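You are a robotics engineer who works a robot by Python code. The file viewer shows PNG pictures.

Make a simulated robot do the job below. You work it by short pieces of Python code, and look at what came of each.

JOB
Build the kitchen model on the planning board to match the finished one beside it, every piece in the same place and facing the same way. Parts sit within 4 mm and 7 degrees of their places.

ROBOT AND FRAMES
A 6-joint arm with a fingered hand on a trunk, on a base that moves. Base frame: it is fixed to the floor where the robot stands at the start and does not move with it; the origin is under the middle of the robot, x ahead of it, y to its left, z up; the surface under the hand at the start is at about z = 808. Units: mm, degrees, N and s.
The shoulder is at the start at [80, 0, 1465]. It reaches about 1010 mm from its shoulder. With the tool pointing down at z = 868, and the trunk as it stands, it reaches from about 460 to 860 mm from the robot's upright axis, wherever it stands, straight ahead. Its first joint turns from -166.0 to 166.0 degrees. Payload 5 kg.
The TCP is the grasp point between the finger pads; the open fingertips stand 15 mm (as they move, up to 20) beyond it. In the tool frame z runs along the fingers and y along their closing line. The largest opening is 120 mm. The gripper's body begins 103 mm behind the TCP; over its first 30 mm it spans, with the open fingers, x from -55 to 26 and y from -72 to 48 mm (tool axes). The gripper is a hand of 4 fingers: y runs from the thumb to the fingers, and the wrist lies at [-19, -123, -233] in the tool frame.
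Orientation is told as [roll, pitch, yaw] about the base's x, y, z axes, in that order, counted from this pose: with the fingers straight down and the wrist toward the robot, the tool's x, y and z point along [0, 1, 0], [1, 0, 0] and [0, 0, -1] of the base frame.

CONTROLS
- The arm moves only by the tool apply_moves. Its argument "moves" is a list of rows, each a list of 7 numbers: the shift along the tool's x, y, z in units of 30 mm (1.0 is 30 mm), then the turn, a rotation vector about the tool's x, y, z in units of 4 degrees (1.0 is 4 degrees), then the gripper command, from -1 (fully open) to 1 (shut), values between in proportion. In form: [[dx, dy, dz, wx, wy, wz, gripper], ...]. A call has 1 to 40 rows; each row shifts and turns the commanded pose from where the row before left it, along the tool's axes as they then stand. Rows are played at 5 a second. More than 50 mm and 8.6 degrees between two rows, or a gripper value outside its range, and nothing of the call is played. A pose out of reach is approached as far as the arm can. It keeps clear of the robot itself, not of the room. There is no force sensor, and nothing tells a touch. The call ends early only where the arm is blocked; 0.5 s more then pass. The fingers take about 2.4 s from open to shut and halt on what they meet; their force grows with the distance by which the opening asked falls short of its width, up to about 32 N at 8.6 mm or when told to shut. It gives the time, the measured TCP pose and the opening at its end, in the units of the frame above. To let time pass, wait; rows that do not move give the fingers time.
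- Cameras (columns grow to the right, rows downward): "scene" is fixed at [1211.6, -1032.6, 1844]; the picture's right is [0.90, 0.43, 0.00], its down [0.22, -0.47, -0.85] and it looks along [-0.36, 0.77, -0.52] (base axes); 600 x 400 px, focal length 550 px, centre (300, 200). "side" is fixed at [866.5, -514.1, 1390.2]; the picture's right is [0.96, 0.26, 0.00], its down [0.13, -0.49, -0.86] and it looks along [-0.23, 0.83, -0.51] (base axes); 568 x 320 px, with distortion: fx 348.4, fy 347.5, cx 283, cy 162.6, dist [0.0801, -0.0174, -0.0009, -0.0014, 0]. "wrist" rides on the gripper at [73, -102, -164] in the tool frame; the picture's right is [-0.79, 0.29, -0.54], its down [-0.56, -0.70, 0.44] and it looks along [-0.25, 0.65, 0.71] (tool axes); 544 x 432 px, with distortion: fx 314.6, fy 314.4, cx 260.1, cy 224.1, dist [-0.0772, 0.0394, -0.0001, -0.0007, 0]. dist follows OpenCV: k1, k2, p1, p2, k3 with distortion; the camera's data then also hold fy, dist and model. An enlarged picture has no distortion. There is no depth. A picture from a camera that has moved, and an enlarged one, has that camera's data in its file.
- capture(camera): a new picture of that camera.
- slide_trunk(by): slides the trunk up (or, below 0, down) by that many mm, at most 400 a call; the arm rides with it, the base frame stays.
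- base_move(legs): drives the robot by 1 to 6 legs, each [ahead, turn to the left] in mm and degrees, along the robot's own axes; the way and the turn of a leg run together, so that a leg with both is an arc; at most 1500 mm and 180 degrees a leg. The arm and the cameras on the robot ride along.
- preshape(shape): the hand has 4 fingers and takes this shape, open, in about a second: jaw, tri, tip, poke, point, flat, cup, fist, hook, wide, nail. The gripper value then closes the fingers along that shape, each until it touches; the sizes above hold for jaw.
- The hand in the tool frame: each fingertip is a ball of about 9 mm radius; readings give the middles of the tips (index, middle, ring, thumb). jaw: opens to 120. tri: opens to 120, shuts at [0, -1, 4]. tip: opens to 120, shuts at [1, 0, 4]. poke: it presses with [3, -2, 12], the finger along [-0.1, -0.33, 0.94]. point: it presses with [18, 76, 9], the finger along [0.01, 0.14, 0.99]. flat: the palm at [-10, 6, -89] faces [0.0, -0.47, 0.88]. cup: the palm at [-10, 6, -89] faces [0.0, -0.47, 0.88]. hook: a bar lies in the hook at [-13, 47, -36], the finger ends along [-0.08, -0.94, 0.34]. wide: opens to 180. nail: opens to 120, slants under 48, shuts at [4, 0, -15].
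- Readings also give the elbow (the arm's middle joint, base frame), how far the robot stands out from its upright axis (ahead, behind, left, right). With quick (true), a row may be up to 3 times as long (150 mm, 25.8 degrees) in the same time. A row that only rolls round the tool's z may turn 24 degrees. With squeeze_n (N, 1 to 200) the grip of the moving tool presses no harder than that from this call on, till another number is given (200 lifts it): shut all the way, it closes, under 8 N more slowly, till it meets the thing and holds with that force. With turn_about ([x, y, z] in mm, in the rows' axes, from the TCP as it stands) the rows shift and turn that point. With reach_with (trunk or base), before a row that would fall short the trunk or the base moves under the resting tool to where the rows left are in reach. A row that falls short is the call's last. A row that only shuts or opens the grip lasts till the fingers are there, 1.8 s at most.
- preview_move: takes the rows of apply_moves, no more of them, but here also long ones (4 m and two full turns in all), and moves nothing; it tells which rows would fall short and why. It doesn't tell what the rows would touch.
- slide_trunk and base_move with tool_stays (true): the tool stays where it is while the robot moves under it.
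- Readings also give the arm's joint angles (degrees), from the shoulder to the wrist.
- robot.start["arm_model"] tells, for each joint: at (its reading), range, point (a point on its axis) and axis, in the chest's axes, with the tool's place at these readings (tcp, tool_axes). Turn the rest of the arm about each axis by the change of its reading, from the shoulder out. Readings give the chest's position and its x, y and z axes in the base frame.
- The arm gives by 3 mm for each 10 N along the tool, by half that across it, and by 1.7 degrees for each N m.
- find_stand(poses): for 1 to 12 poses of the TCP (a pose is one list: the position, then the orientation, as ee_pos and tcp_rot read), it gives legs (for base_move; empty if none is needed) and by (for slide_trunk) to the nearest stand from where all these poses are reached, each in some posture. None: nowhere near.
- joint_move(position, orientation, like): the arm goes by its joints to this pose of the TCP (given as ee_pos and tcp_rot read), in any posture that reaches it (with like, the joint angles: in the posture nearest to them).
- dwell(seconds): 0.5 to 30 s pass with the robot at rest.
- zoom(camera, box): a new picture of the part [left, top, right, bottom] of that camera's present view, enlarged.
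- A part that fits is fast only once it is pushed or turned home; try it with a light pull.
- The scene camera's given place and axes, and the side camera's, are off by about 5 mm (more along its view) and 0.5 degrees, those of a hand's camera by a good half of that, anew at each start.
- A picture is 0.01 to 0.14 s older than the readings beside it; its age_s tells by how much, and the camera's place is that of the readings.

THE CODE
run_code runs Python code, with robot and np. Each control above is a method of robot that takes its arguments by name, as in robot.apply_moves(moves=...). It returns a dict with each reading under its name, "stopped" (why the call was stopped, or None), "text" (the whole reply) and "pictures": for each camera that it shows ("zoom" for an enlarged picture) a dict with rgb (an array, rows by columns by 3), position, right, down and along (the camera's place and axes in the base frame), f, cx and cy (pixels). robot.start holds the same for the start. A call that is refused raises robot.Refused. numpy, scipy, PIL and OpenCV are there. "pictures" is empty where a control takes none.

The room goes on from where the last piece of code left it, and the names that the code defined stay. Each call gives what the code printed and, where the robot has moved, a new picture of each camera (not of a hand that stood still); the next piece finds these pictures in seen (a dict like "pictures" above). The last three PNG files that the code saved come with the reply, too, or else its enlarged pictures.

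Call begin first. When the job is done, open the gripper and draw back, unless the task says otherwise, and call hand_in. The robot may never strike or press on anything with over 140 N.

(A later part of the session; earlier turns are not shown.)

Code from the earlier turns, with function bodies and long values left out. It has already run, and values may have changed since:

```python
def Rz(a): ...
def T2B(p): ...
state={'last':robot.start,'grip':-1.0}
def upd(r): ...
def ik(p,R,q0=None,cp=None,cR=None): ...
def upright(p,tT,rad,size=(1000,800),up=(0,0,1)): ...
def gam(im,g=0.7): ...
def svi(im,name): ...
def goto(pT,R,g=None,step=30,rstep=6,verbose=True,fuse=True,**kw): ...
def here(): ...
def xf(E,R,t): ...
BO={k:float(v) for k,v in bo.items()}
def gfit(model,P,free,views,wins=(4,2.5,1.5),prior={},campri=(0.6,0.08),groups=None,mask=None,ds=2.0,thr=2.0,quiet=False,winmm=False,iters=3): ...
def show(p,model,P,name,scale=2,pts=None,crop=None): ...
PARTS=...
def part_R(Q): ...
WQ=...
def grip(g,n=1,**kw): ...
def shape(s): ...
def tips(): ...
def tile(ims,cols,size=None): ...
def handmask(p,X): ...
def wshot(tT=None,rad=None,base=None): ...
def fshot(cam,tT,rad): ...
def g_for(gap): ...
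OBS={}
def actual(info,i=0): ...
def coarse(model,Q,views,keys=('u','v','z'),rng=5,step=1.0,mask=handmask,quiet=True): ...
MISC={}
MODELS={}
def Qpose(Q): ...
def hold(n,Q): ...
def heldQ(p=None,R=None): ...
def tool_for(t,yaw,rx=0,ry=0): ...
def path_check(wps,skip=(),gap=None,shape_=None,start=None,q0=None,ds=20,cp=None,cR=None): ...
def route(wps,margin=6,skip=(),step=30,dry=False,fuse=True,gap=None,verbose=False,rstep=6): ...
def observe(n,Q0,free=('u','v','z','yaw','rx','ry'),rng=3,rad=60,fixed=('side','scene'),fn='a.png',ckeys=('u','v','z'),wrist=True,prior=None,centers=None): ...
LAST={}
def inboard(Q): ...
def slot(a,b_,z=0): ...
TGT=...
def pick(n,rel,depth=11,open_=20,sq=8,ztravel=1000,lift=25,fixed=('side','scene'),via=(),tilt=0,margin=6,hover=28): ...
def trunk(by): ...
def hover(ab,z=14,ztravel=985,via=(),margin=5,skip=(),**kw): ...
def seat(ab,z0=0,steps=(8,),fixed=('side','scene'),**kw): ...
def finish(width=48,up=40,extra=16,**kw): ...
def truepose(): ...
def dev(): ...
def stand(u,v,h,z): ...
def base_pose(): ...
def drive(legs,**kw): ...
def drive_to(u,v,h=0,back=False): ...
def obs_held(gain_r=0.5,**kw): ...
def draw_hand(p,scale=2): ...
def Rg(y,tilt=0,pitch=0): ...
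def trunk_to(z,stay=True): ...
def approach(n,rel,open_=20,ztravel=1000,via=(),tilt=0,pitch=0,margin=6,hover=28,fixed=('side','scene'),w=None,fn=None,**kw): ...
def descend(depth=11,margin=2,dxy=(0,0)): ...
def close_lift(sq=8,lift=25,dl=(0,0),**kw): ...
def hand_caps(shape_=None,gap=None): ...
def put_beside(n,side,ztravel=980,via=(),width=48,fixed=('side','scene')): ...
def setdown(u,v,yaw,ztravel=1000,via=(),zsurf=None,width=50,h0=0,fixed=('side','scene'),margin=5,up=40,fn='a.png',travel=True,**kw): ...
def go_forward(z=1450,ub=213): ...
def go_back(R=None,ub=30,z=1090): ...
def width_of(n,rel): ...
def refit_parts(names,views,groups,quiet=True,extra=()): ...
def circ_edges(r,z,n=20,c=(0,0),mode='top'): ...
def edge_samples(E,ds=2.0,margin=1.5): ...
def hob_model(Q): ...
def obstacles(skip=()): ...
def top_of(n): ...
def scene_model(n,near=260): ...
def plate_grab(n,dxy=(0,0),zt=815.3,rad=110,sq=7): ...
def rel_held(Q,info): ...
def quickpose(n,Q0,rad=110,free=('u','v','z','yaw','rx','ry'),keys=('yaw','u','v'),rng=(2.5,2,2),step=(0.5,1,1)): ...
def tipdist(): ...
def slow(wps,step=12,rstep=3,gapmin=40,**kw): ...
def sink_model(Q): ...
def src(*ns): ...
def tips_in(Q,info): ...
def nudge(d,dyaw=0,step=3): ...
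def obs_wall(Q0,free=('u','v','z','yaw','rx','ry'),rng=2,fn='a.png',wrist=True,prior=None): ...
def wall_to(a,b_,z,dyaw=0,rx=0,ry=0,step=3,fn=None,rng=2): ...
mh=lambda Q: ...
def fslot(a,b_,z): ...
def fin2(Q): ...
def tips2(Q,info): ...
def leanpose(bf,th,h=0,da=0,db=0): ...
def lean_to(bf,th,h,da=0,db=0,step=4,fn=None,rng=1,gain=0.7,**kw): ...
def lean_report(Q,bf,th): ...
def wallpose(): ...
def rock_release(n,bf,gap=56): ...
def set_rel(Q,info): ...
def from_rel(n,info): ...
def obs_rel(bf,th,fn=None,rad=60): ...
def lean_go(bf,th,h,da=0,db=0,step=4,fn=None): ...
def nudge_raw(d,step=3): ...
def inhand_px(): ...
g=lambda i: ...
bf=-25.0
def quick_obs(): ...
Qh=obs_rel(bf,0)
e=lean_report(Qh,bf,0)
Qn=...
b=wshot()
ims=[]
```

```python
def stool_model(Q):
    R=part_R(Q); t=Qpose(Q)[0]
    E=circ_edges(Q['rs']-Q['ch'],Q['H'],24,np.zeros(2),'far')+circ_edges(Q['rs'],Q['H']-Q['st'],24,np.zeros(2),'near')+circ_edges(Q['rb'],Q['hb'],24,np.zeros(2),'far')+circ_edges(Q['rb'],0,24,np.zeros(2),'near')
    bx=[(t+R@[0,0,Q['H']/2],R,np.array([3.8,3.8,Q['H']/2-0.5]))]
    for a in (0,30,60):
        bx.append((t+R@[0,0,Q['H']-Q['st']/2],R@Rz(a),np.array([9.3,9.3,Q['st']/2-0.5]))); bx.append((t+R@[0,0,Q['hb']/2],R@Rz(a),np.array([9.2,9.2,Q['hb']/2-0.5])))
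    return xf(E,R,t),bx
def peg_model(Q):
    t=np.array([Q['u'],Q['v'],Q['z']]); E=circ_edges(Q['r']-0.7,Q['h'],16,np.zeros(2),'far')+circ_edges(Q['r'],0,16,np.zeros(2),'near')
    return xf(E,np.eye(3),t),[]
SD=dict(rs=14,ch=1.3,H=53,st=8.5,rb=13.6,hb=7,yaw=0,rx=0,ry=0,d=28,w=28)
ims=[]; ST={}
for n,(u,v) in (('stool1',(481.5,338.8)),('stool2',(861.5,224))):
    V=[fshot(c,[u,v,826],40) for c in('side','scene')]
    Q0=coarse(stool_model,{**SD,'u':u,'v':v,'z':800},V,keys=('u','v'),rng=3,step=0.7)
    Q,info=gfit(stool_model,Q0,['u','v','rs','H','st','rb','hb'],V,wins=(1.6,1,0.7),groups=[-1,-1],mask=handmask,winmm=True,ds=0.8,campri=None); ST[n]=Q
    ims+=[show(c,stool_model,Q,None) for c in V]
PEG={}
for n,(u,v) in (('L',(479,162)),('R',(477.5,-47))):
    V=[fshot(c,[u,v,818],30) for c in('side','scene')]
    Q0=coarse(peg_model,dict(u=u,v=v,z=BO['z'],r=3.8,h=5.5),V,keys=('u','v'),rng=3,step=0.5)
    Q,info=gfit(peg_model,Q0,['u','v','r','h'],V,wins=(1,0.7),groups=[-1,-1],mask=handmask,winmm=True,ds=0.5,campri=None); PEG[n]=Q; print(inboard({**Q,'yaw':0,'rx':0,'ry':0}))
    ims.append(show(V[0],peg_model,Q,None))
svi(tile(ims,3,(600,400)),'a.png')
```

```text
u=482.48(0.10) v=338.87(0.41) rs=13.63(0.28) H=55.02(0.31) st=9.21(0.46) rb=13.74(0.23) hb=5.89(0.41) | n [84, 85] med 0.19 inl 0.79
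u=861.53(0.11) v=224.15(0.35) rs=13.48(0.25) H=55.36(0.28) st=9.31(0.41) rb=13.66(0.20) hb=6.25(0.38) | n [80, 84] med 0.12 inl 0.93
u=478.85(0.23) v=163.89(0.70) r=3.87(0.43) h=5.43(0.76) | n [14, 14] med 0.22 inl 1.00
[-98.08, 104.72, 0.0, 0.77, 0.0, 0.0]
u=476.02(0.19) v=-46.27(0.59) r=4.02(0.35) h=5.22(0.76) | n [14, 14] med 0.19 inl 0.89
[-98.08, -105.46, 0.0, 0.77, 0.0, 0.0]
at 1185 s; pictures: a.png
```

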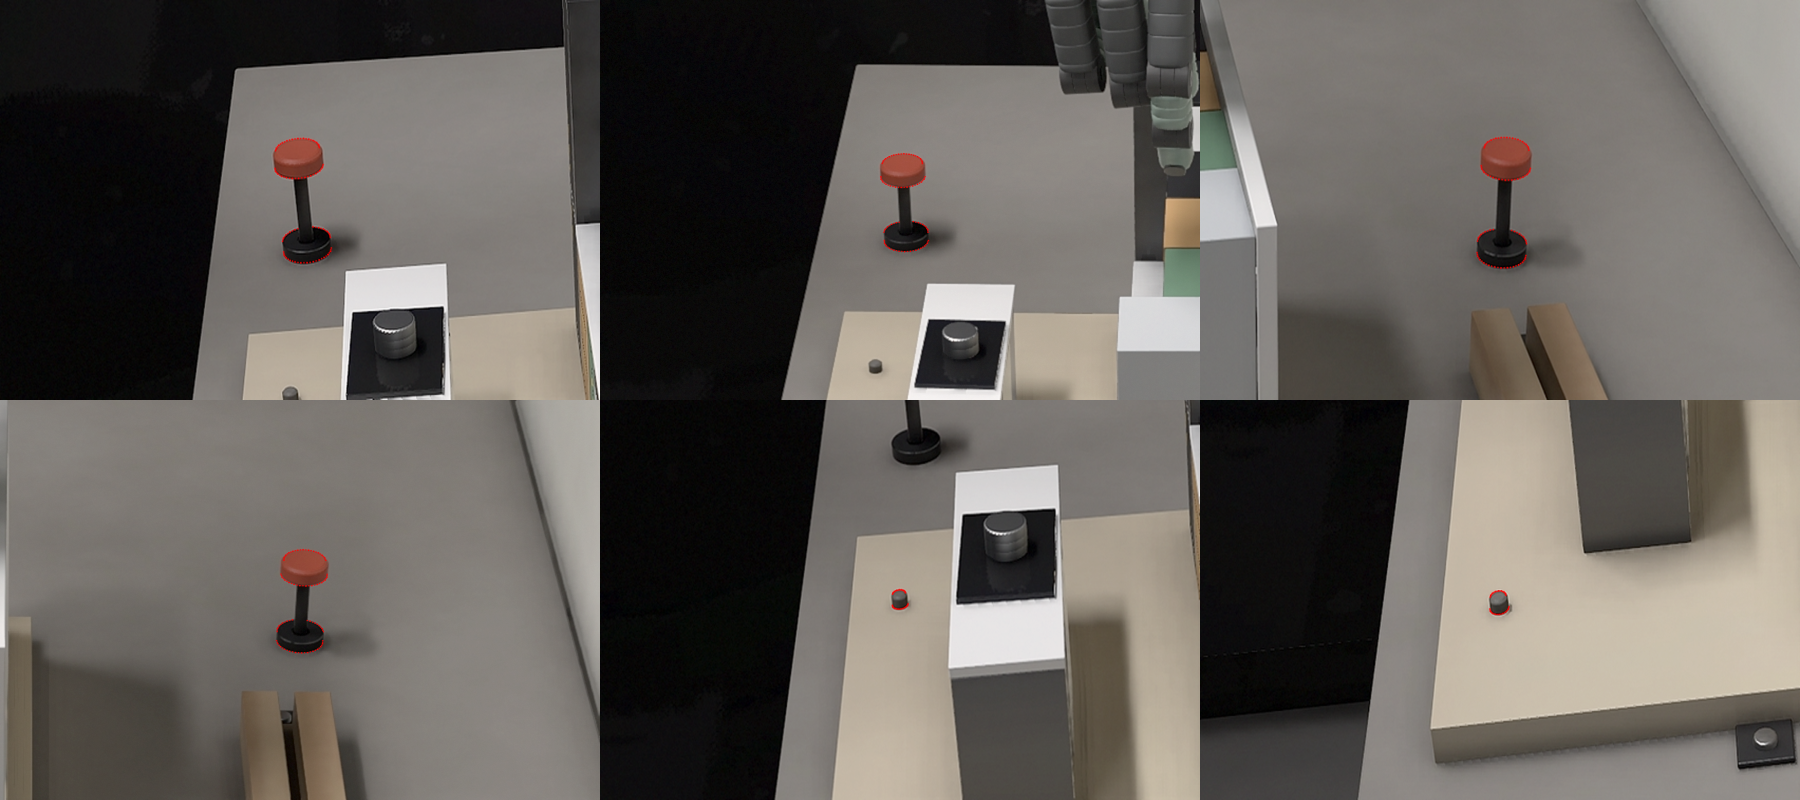

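```python
for n in ST:
    OBS.pop(n,None); MISC[n]={**ST[n],'rs':13.6,'H':55.2,'st':9.2,'rb':13.7,'hb':6.0,'top':55.2,'d':27.2,'w':27.2}; MODELS[n]=stool_model
TGT.update(stool1=(-98.1,104.9),stool2=(-98.1,-105.3))
c,h=base_pose()
def tst(p,y,zc,skip,ub=None):
    S=stand(ub if ub is not None else c[0],c[1],h,zc); R=Rg(y); p=np.array(p,float); q,e,pts=ik(T2B(p+[0,0,70]),R,[-30,25,0,90,0,-80,-y*0.8],S['cp'],S['cR'])
    cc=path_check([(p,R)],skip=skip,gap=44,shape_='tri',start=(p+[0,0,70],R),q0=q,**S); print(np.round(p),y,zc,'e',cc['e'],cc['clear'][:2],cc['q6'],cc['q'][:4])
for y in (0,-30,-60): tst([482.5,338.9,855],y,1552,('stool1','table'))
for y in (30,-45,-75): tst(slot(-98.1,104.9,55),y,1552,('board',))
for zc in (1450,1400):
    for y in (0,-25,-45): tst([861.5,224,855],y,zc,('stool2','table'))
for y in (-30,-60,-80): tst(slot(-98.1,-105.3,55),y,1500,('board',))
```

```text
[482. 339. 855.] 0 1552 e 0.0 [(94.9, 'hand', 'board', 0), (134.5, 'hand', 'tblack', 0)] (np.float64(-58.8), np.float64(-51.4)) [-19.3 -19.5   0.  104.6]
[482. 339. 855.] -30 1552 e 0.0 [(79.7, 'hand', 'board', 0), (123.7, 'hand', 'tblack', 0)] (np.float64(-78.2), np.float64(-71.8)) [-31.3 -14.5   0.  100.9]
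[482. 339. 855.] -60 1552 e 0.0 [(68.6, 'hand', 'board', 0), (124.1, 'hand', 'tblack', 0)] (np.float64(-98.8), np.float64(-92.5)) [-35.1  -6.    0.   93.2]
[479. 164. 870.] 30 1552 e 0.0 [(8.3, 'hand', 'itop', 0), (12.6, 'hand', 'blue', 0)] (np.float64(-78.8), np.float64(-72.3)) [ 33.8 -13.5   0.  102.7]
[479. 164. 870.] -45 1552 e 0.0 [(-9.8, 'hand', 'itop', 0), (-8.5, 'hand', 'blue', 0)] (np.float64(-70.3), np.float64(-63.5)) [  1.2 -19.7   0.  107.4]
[479. 164. 870.] -75 1552 e 0.0 [(-2.1, 'hand', 'itop', 0), (-0.2, 'hand', 'blue', 0)] (np.float64(-92.3), np.float64(-86.0)) [ -6.5 -12.2   0.  101.5]
[862. 224. 855.] 0 1450 e 0.0 [(40.5, 'arm', 'wall0', 0), (45.7, 'arm', 'tblack', 0)] (np.float64(-60.1), np.float64(-51.8)) [ 5.3 33.9  0.  54.9]
[862. 224. 855.] -25 1450 e 0.0 [(51.9, 'arm', 'wall0', 0), (56.1, 'arm', 'tblack', 0)] (np.float64(-64.0), np.float64(-56.1)) [ 0.2 34.6  0.  53.7]
[862. 224. 855.] -45 1450 e 0.0 [(57.1, 'hand', 'holder', 0), (74.8, 'arm', 'wall0', 0)] (np.float64(-70.6), np.float64(-62.8)) [-3.3 39.6  0.  44.6]
[862. 224. 855.] 0 1400 e 0.0 [(32.4, 'arm', 'tblack', 0), (32.4, 'arm', 'wall0', 0)] (np.float64(-68.0), np.float64(-60.6)) [ 5.3 33.4  0.  64.2]
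[862. 224. 855.] -25 1400 e 0.0 [(42.4, 'arm', 'tblack', 0), (42.9, 'arm', 'wall0', 0)] (np.float64(-71.6), np.float64(-64.6)) [ 0.2 34.   0.  63.2]
[862. 224. 855.] -45 1400 e 0.0 [(57.1, 'hand', 'holder', 0), (63.1, 'arm', 'tblack', 0)] (np.float64(-77.8), np.float64(-71.1)) [-3.3 38.1  0.  55.7]
[476. -46. 870.] -30 1500 e 0.0 [(24.7, 'hand', 'itop', 0), (25.1, 'hand', 'dgrey', 0)] (np.float64(-70.8), np.float64(-63.1)) [ 49.5  -8.6   0.  107. ]
[476. -46. 870.] -60 1500 e 0.0 [(40.7, 'hand', 'itop', 0), (41.5, 'hand', 'dgrey', 0)] (np.float64(-72.6), np.float64(-65.0)) [ 37.8  -9.4   0.  107.8]
[476. -46. 870.] -80 1500 e 0.0 [(29.4, 'hand', 'itop', 0), (30.4, 'hand', 'dgrey', 0)] (np.float64(-82.4), np.float64(-75.5)) [ 31.2  -6.4   0.  104.9]
at 1185 s; pictures: none, as the robot has not moved
```

```python
for y in (45,55): tst(slot(-98.1,104.9,55),y,1552,('board',))
route([([570,60,1050],Rg(-60,5)),([520,280,980],Rg(0)),([490,335,930],Rg(50))])
shape('tri'); grip(g_for(44))
SP={'rx':1,'ry':1,'yaw':0.001}
def stool_app(n,y):
    Q=MISC[n]; Q['yaw']=y; R=Rg(y)
    route([([Q['u'],Q['v'],885],R)],margin=6); upd(robot.dwell(seconds=0.5))
    Qm,info=observe(n,Q,free=('u','v'),ckeys=('u','v'),rng=2,rad=50,fn=None); Q.update(Qm); off=actual(info)[0]-here()[0]; print('off',off)
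    pg=np.array([Q['u'],Q['v'],800+50.3+4.3])-0.6*off
    route([(pg+[0,0,8],R)],margin=2,step=8,fuse=False,skip=(n,)); upd(robot.dwell(seconds=0.5))
    Qm,info=observe(n,Q,free=('u','v'),rng=0,rad=50,fn=None); Q.update(Qm); off=actual(info)[0]-here()[0]; print('off',off,tips_in(Qm,info))
    pg=np.array([Q['u'],Q['v'],800+50.3+4.3])-0.8*off
    route([(pg,R)],margin=2,step=4,fuse=False,skip=(n,)); upd(robot.dwell(seconds=0.5))
    Qm,info=observe(n,Q,free=('u','v'),rng=0,rad=50); Q.update(Qm); print(tips_in(Qm,info))
stool_app('stool1',50)
```

```text
[479. 164. 870.] 45 1552 e 0.0 [(11.7, 'hand', 'itop', 0), (16.5, 'hand', 'blue', 0)] (np.float64(-88.4), np.float64(-82.1)) [35.1 -9.1  0.  98.8]
[479. 164. 870.] 55 1552 e 0.0 [(13.2, 'hand', 'itop', 0), (18.1, 'hand', 'blue', 0)] (np.float64(-94.4), np.float64(-88.2)) [35.  -6.1  0.  95.9]
at [489.3 333.9 931. ] err [-0.7 -1.1  1. ] rot [-0.15, 0.13, -0.1] gap 56.9 q [  3.2 -13.4   0.  112.6  28.5 -75.5 -51.6]
at [483.4 338.1 886.2] err [ 0.9 -0.8  1.2] rot [-0.01, 0.14, -0.2] gap 45.0 q [  2.3 -14.2   0.  105.8  29.4 -68.4 -54.7]
u=482.45(0.14) v=338.77(0.16) | n [258, 32, 265, 401] med 0.42 inl 0.59
off [ 0.5  0.2 -0.1]
at [482.3 339.4 862.6] err [ 0.2  0.7 -0. ] rot [-0.09, 0.21, -0.2] gap 45.0 q [  2.3 -13.9   0.  101.8  30.2 -65.2 -56.7]
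u=482.57(0.15) v=339.00(0.16) | n [211, 32, 263, 401] med 0.38 inl 0.59
off [0.5 0.6 0.1] [[31.0, 10.6, 57.5], [31.3, -12.5, 57.8], [-32.7, 0.2, 58.6]]
at [482.1 339.1 854.6] err [-0.1  0.6  0.1] rot [-0.01, 0.14, -0.2] gap 45.0 q [  2.3 -13.8   0.  100.4  30.5 -64.  -57.4]
u=482.46(0.15) v=339.00(0.16) | n [180, 31, 263, 401] med 0.38 inl 0.59
[[30.9, 10.8, 49.6], [31.1, -12.3, 49.9], [-32.9, 0.4, 50.7]]
at 1199 s; pictures: scene, wrist, side, a.png
```

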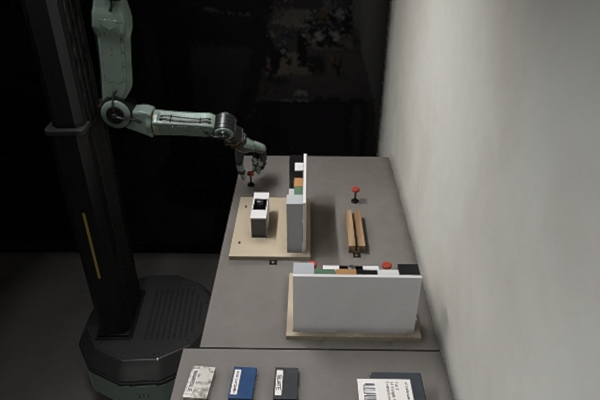

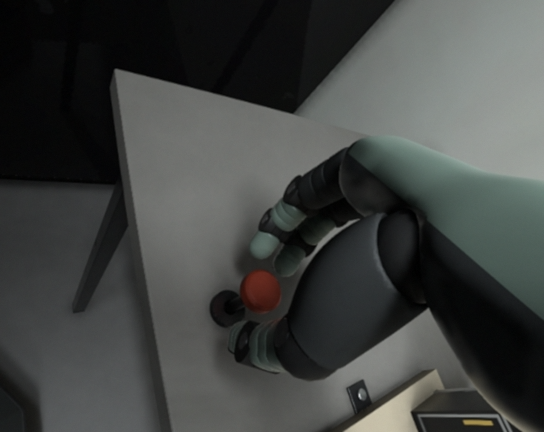

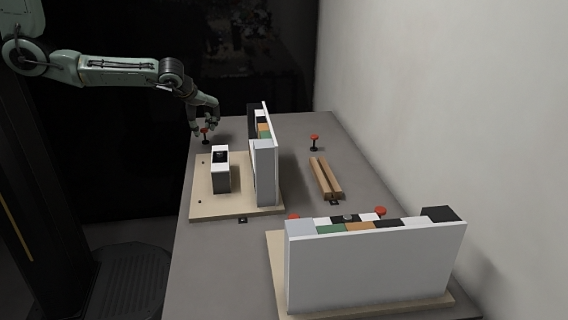

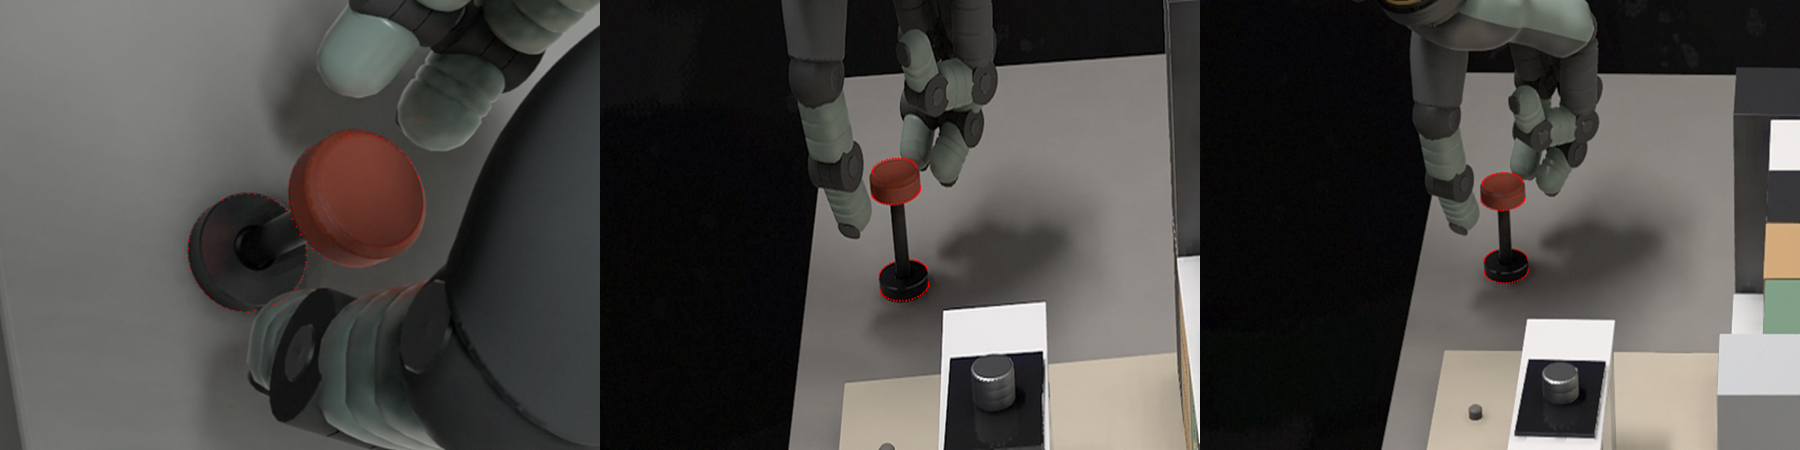

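```python
SF=('u','v','z','rx','ry')
def stool_grab(n,lift=12):
    r=grip(1,squeeze_n=5); r=grip(1,2); print(r['finger_gap'],tips().tolist()); hold(n,MISC[n])
    p_,R_=here(); goto(p_+[0,0,lift],R_,step=4,fuse=False,verbose=False); upd(robot.dwell(seconds=0.7))
    Q=obs_held(gain_r=1,free=SF,rng=3,rad=50); print(tips_in(Q,LAST['info']),state['last']['finger_gap']); return Q
Qh=stool_grab('stool1')
```

```text
20.6 [[10.7, 18.0, 4.6], [-10.2, 18.4, 4.2], [-33.2, -7.1, -72.9], [-0.9, -21.5, 4.4]]
u=481.50(0.16) v=339.98(0.32) z=811.33(0.20) rx=0.44(0.20) ry=-0.39(0.24) | n [205, 16, 222, 353] med 0.35 inl 0.61
  pred [-96.82, 279.86, -3.34, 50.77, 0.0, 0.0] meas [-97.79, 280.82, -4.01, 50.77, 0.44, -0.39]
[[18.0, 10.9, 51.1], [18.4, -10.0, 51.6], [-21.7, 0.7, 51.5]] 20.4
at 1203 s; pictures: scene, wrist, side, a.png
```

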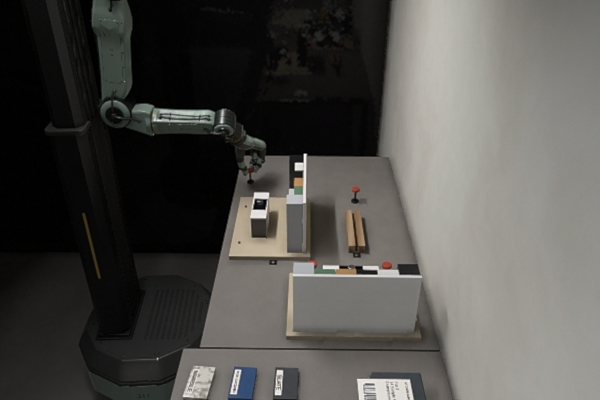

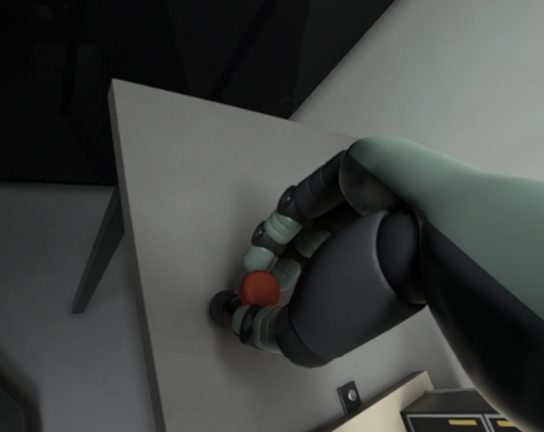

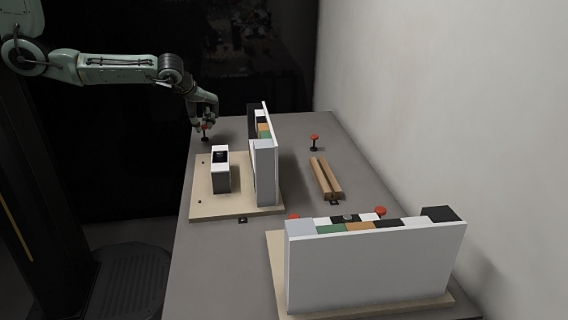

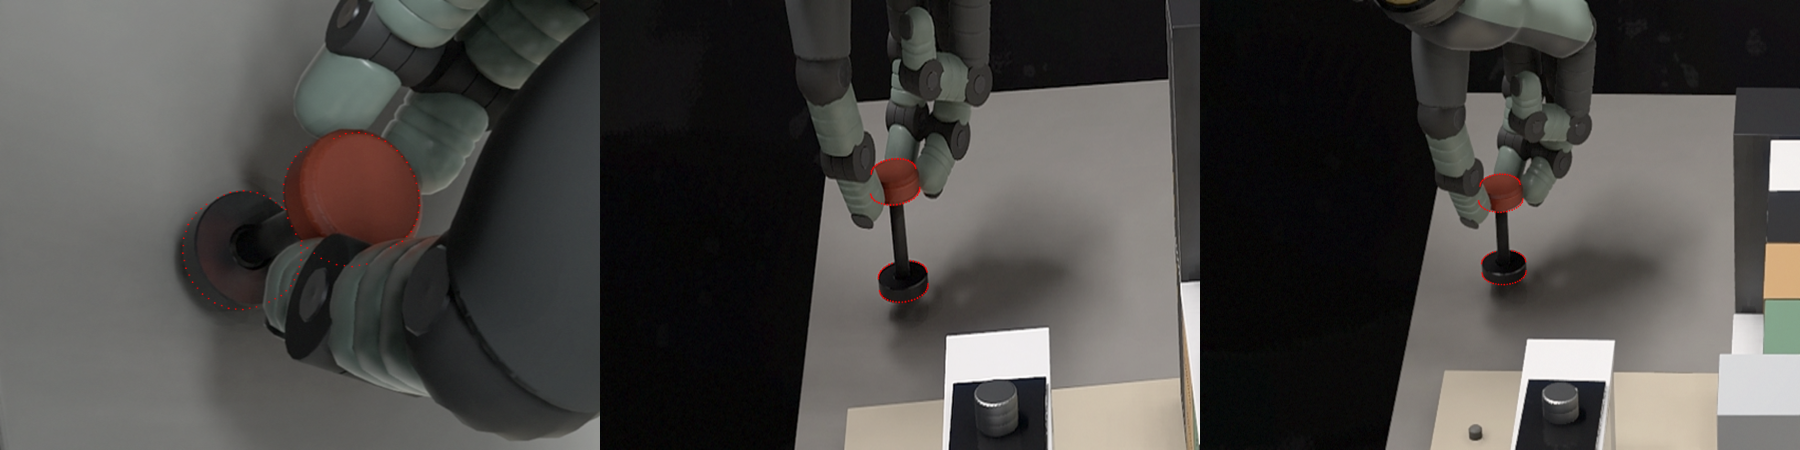

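```python
def stool_to(a,b_,z,y,step=4,fn=None,rng=1):
    pt,Rt_=tool_for(slot(a,b_,z),y); goto(pt,Rt_,step=step,fuse=False,verbose=False); upd(robot.dwell(seconds=0.5))
    Q=obs_held(gain_r=0.6,free=SF,rng=rng,rad=40,fn=fn); print('  ',tips_in(Q,LAST['info'])); return Q
def peg_meas(k):
    V=LAST['info']['cams']; b=V[0]; Q0=PEG[k]; t=[Q0['u'],Q0['v'],Q0['z']+3]
    z=wshot(t,25,b); V=[z]+[fshot(c,t,30) for c in('side','scene')]
    Q,info=gfit(peg_model,{**Q0,'r':3.9,'h':5.4},['u','v'],V,wins=(1,0.7),groups=[-1]*3,mask=lambda p,X:np.zeros(len(X),bool),winmm=True,ds=0.4,campri=None)
    print('peg',inboard({**Q,'yaw':0,'rx':0,'ry':0})); svi(tile([show(c,peg_model,Q,None) for c in V],3,(600,450)),'b.png'); return Q
a_,b_=TGT['stool1']
slow([tool_for([482,330,838],50),tool_for(slot(a_+12,b_+45,22),50)],step=12,gapmin=15,margin=6); upd(robot.dwell(seconds=0.5))
Qh=obs_held(gain_r=0.6,free=SF,rng=2,rad=40,fn='a.png')
```

```text
at [483.1 329.9 894.3] err [0.5 0.8 1.1] rot [0.16, 0.05, -0.2] gap 20.0 q [  3.8 -14.5   0.  107.6  29.3 -70.3 -55.3]
at [490.7 209.3 893.8] err [-1.3  1.3  1.3] rot [-0.05, -0.04, -0.2] gap 19.2 q [ 26.6  -9.7   0.  103.4  35.  -83.  -74.9]
u=489.98(0.10) v=206.99(0.13) z=837.48(0.13) rx=-0.43(0.16) ry=2.19(0.23) | n [343, 70, 344, 663] med 0.35 inl 0.60
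  pred [-86.26, 150.06, 22.16, 50.75, -0.01, 0.0] meas [-87.53, 147.96, 22.14, 50.75, -0.43, 2.19]
at 1207 s; pictures: scene, wrist, side, a.png
```

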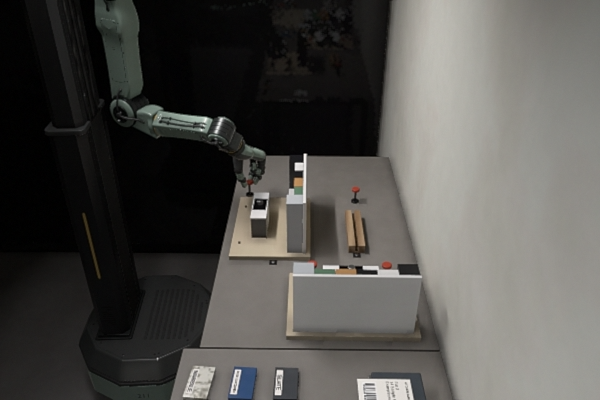

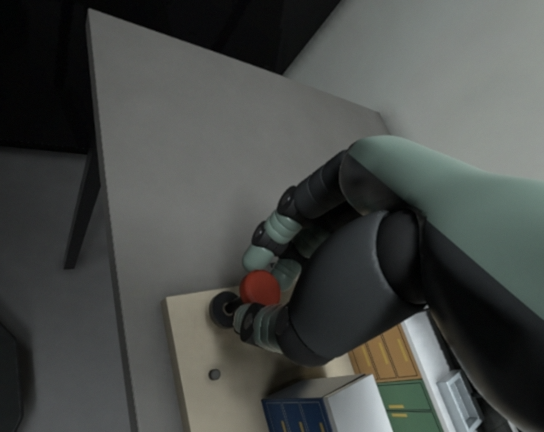

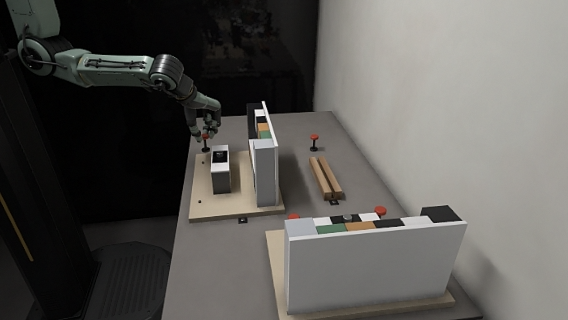

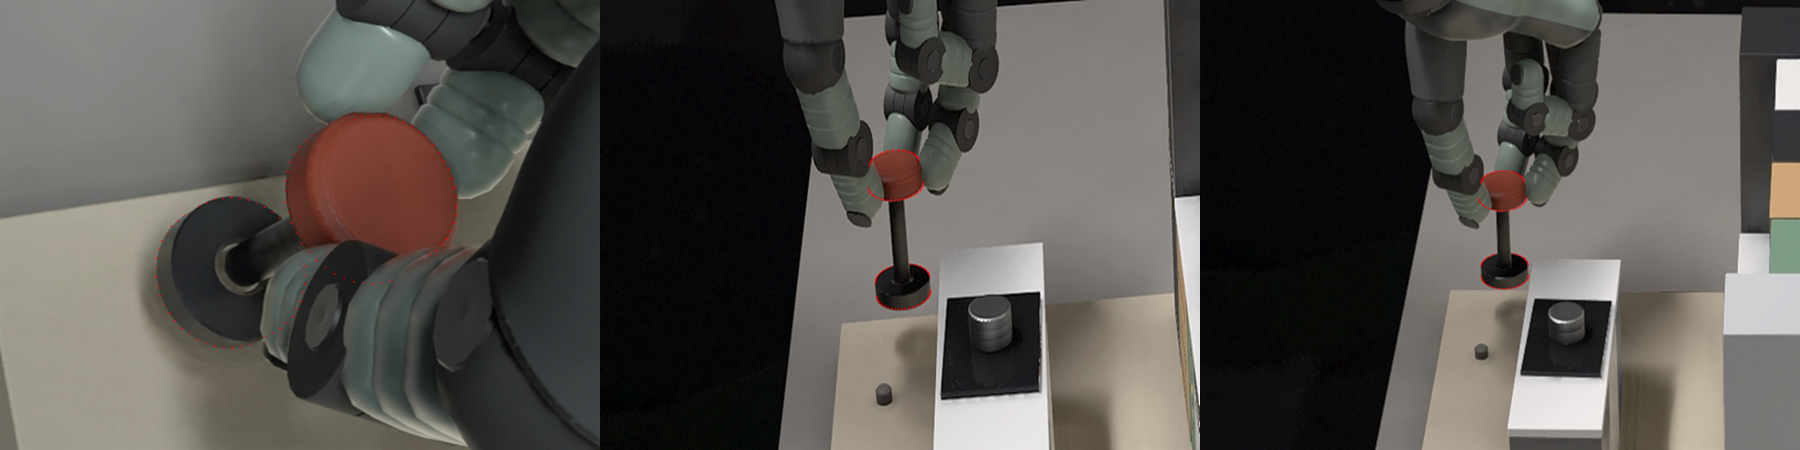

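```python
Q=obs_held(gain_r=0.6,free=SF,rng=1,rad=40,fn='a.png'); print(tips_in(Q,LAST['info']))
P=peg_meas('L'); print(P)
```

```text
u=489.97(0.09) v=206.97(0.13) z=837.50(0.13) rx=-0.44(0.16) ry=2.21(0.23) | n [342, 75, 332, 663] med 0.35 inl 0.60
  pred [-87.53, 147.96, 22.14, 50.75, -0.26, 1.31] meas [-87.54, 147.94, 22.16, 50.75, -0.44, 2.21]
[[19.0, 11.2, 51.8], [16.9, -11.3, 51.4], [-21.8, 0.7, 52.4]]
u=479.12(0.06) v=163.85(0.06) | n [14, 14, 14] med 0.38 inl 0.67
peg [-97.81, 104.68, 0.0, 0.77, 0.0, 0.0]
{'u': np.float64(479.1169294686153), 'v': np.float64(163.85134099549575), 'z': 815.3420946493942, 'r': 3.9, 'h': 5.4}
at 1207 s; pictures: a.png, b.png
```

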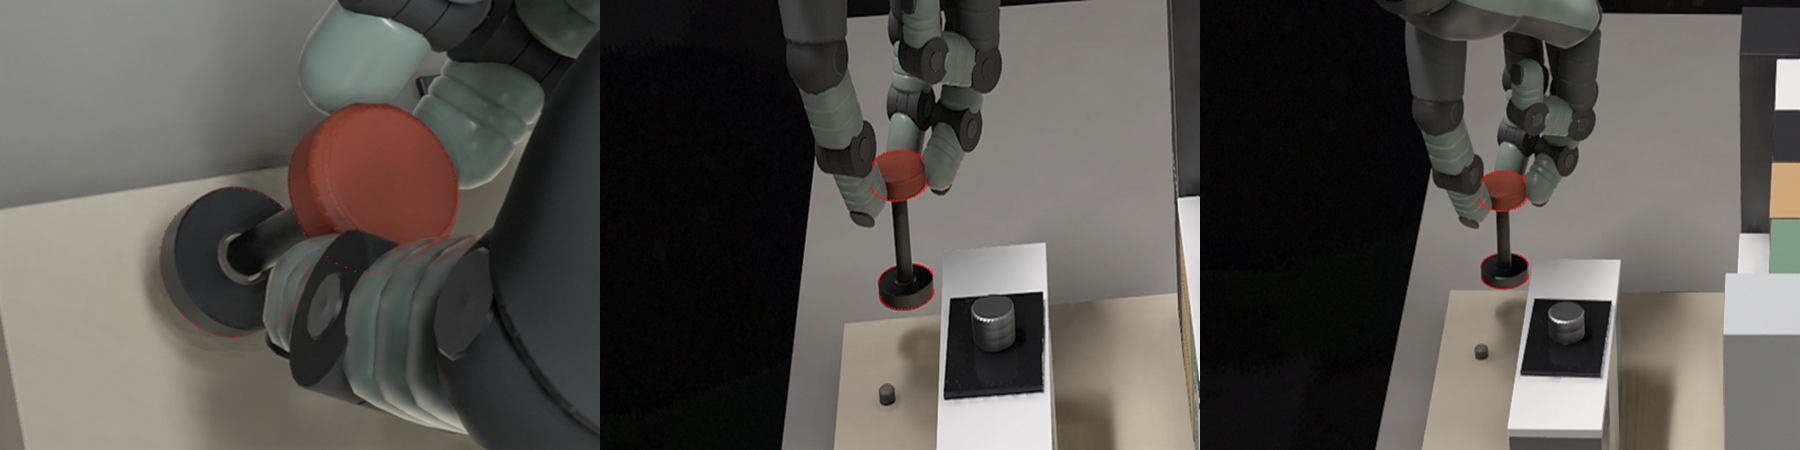

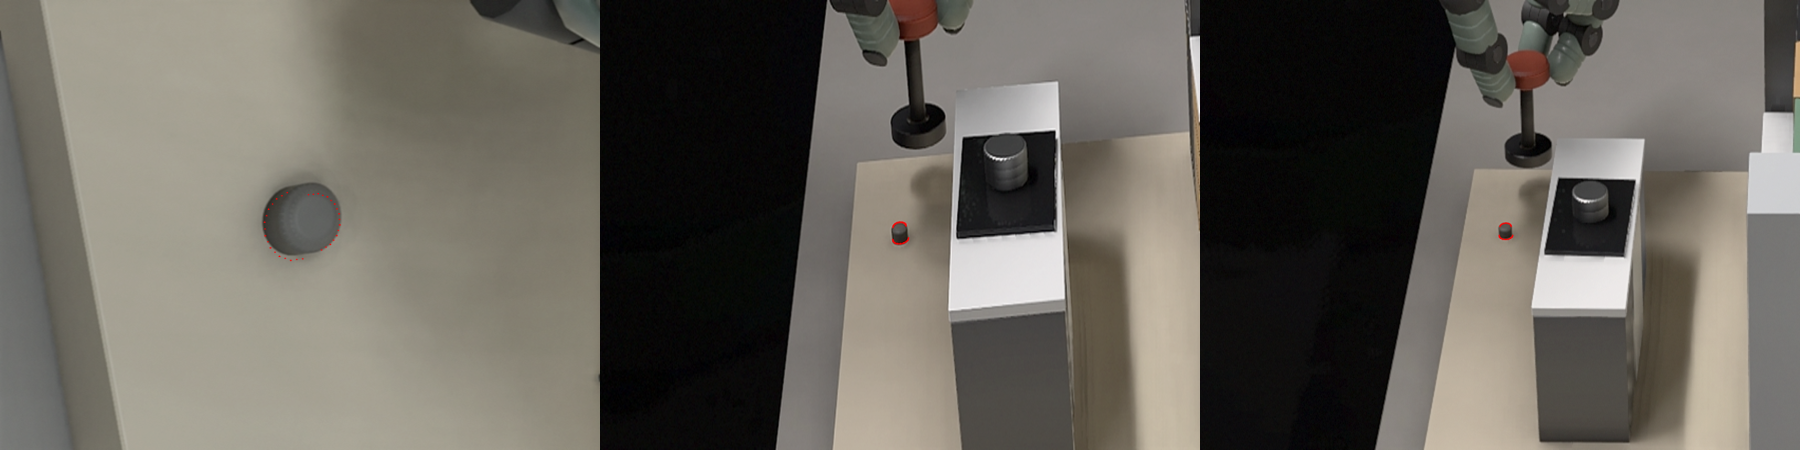

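```python
TGT['stool1']=(-97.9,104.8)
hold('stool1',{**heldQ(),'rx':-0.4,'ry':2.0})
w1=tool_for(slot(-99,130,20),50); w2=tool_for(slot(-97.9,104.8,14),50)
print(route([w1,w2],dry=True))
slow([w1,w2],step=6,gapmin=10,margin=4,fuse=False); upd(robot.dwell(seconds=0.5))
Q=obs_held(gain_r=0.6,free=SF,rng=1,rad=40,fn='a.png'); print(tips_in(Q,LAST['info']))
```

```text
route {'e': 0.0, 'dq': np.float64(5.8), 'clear': [(14.4, 'held', 'board', 1), (25.1, 'hand', 'itop', 1), (29.0, 'hand', 'blue', 1), (29.8, 'held', 'table', 1)], 'q': array([ 36.2,  -7.7,   0. ,  99.3,  38.4, -87.1, -83.9]), 'q6': (np.float64(-87.1), np.float64(-85.5)), 'elb': np.float64(99.3)}
True
at [478.7 188.  890.8] err [-0.5 -0.6  0.2] rot [-0.18, -0.05, -0.09] gap 19.2 q [ 32.3  -9.9   0.  102.3  37.9 -85.2 -80.3]
at [479.2 163.5 884. ] err [-0.8  0.1 -0.6] rot [-0.17, -0.19, -0.19] gap 19.2 q [ 36.3  -7.9   0.   99.5  38.3 -87.  -84. ]
u=479.19(0.09) v=163.77(0.16) z=829.12(0.13) rx=0.57(0.17) ry=-0.36(0.27) | n [373, 76, 384, 660] med 0.35 inl 0.60
  pred [-97.9, 104.8, 14.0, 50.77, 0.0, 0.0] meas [-97.74, 104.6, 13.77, 50.77, 0.57, -0.36]
[[18.1, 12.9, 50.5], [17.3, -11.4, 50.9], [-22.7, -0.9, 50.9]]
at 1210 s; pictures: scene, wrist, side, a.png
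```

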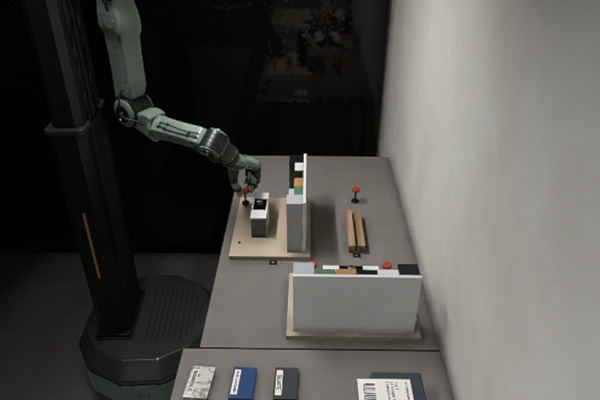

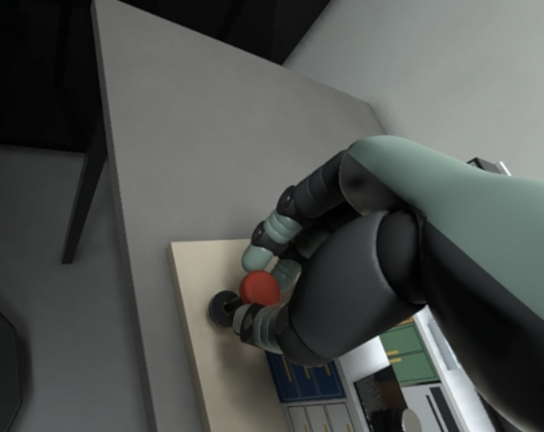

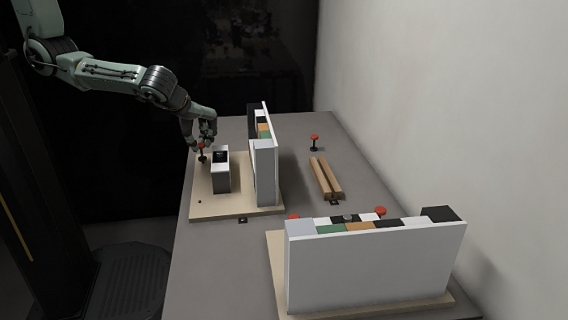

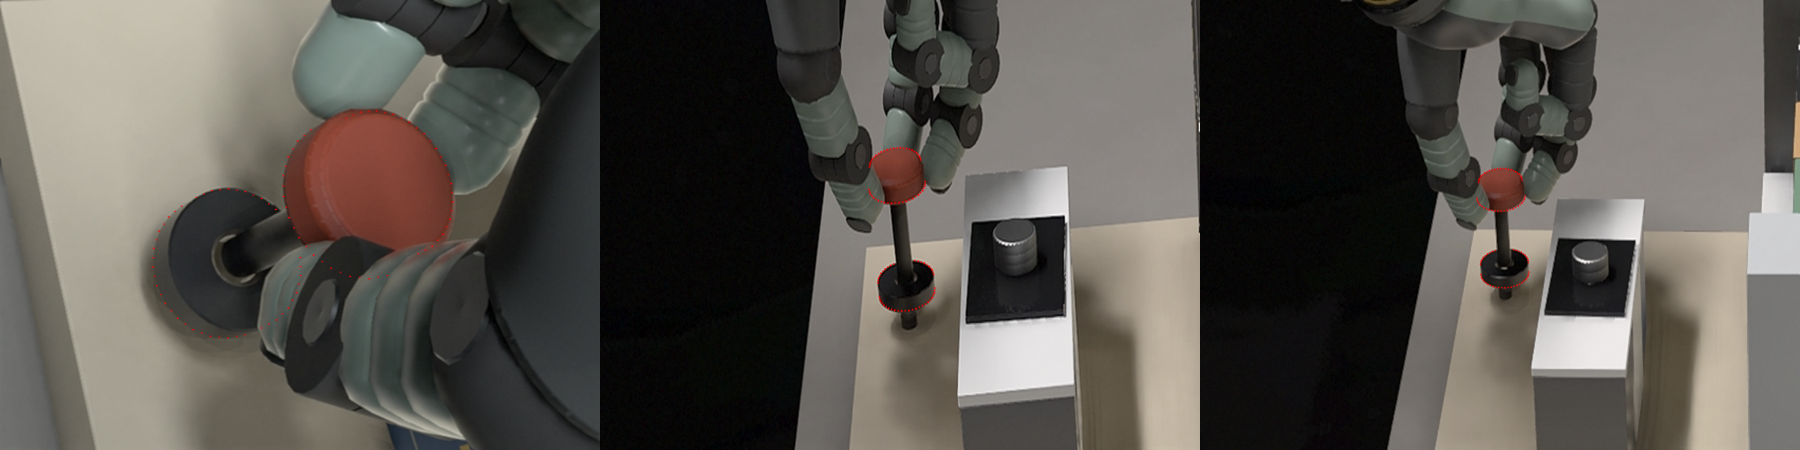

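```python
nudge([0,0,-6.5],step=3)
Q=obs_held(gain_r=0.6,free=SF,rng=1,rad=30,fn='a.png'); print(tips_in(Q,LAST['info']))
```

```text
u=478.90(0.12) v=164.84(0.14) z=821.74(0.15) rx=0.44(0.27) ry=-1.19(0.38) | n [328, 25, 393, 654] med 0.30 inl 0.64
  pred [-97.74, 104.6, 7.27, 50.77, 0.34, -0.21] meas [-98.05, 105.67, 6.4, 50.77, 0.44, -1.19]
[[18.0, 12.2, 52.0], [17.3, -12.1, 52.4], [-22.7, -1.7, 53.0]]
at 1211 s; pictures: scene, wrist, side, a.png
```

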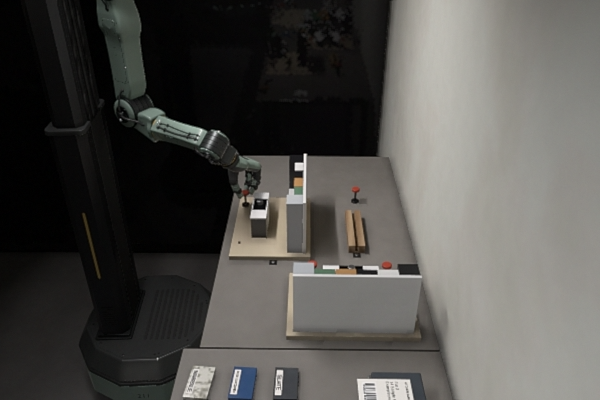

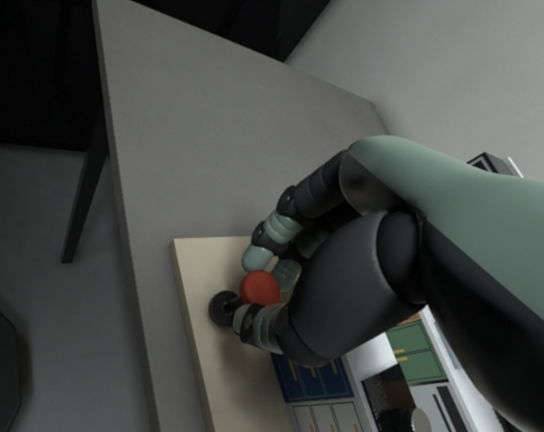

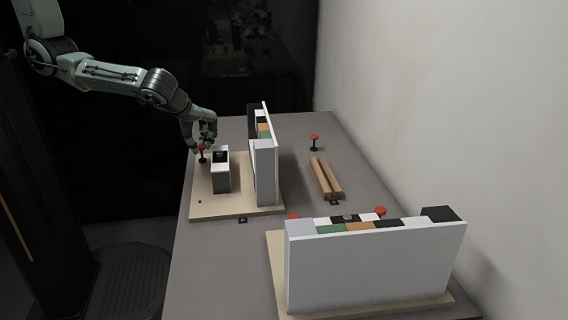

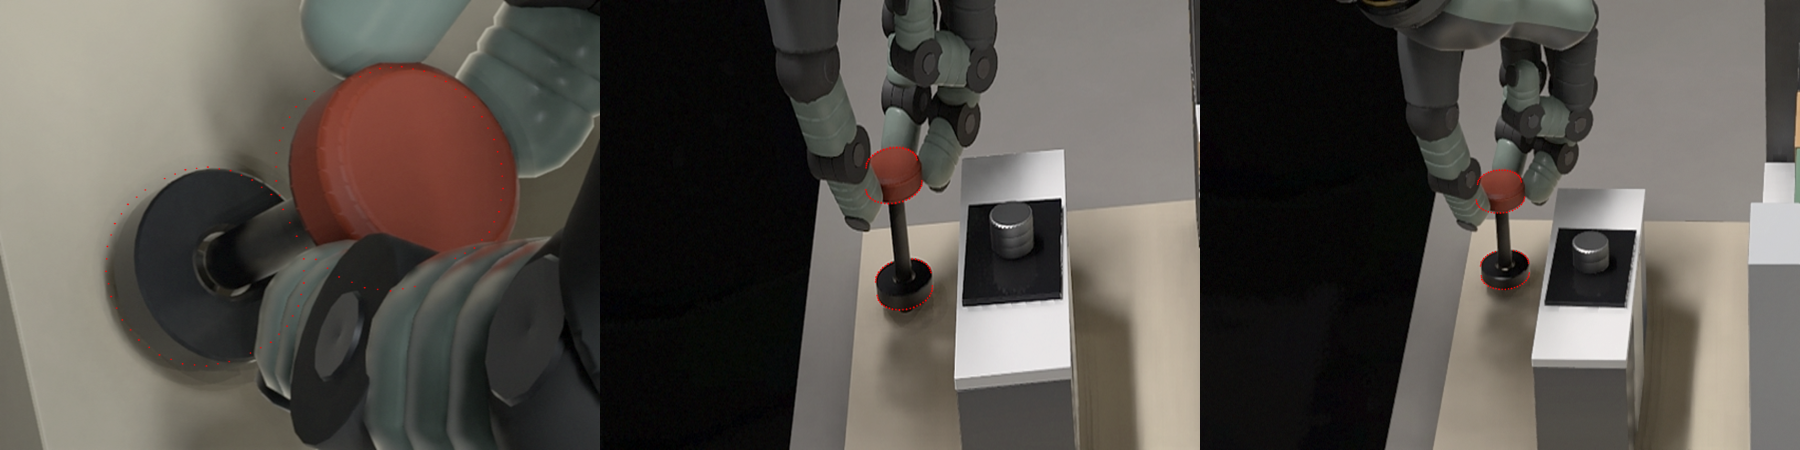

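```python
hold('stool1',{**heldQ(),**dict(zip('uvz',slot(-97.8,104.7,7.2))),'rx':0.4,'ry':-0.2})
Q=obs_held(gain_r=0.6,free=SF,rng=0,rad=42,fn='a.png'); ib=inboard(Q)
if np.hypot(ib[0]+97.9,ib[1]-104.8)<1.0:
    nudge([0,0,-4],step=2)
    Q=obs_held(gain_r=0.6,free=SF,rng=0,rad=42,fn='b.png'); print(tips_in(Q,LAST['info']))
```

```text
u=479.35(0.10) v=163.88(0.16) z=822.46(0.13) rx=0.71(0.18) ry=-0.44(0.24) | n [329, 78, 393, 658] med 0.28 inl 0.66
  pred [-97.8, 104.7, 7.2, 50.77, 0.4, -0.2] meas [-97.58, 104.71, 7.12, 50.77, 0.71, -0.44]
u=479.31(0.10) v=163.89(0.16) z=818.27(0.14) rx=0.82(0.19) ry=-0.50(0.27) | n [330, 79, 396, 670] med 0.29 inl 0.65
  pred [-97.58, 104.71, 3.12, 50.77, 0.59, -0.34] meas [-97.62, 104.72, 2.93, 50.77, 0.82, -0.5]
[[17.8, 13.4, 51.5], [17.0, -10.9, 52.0], [-23.0, -0.4, 52.0]]
at 1212 s; pictures: scene, wrist, side, a.png, b.png
```

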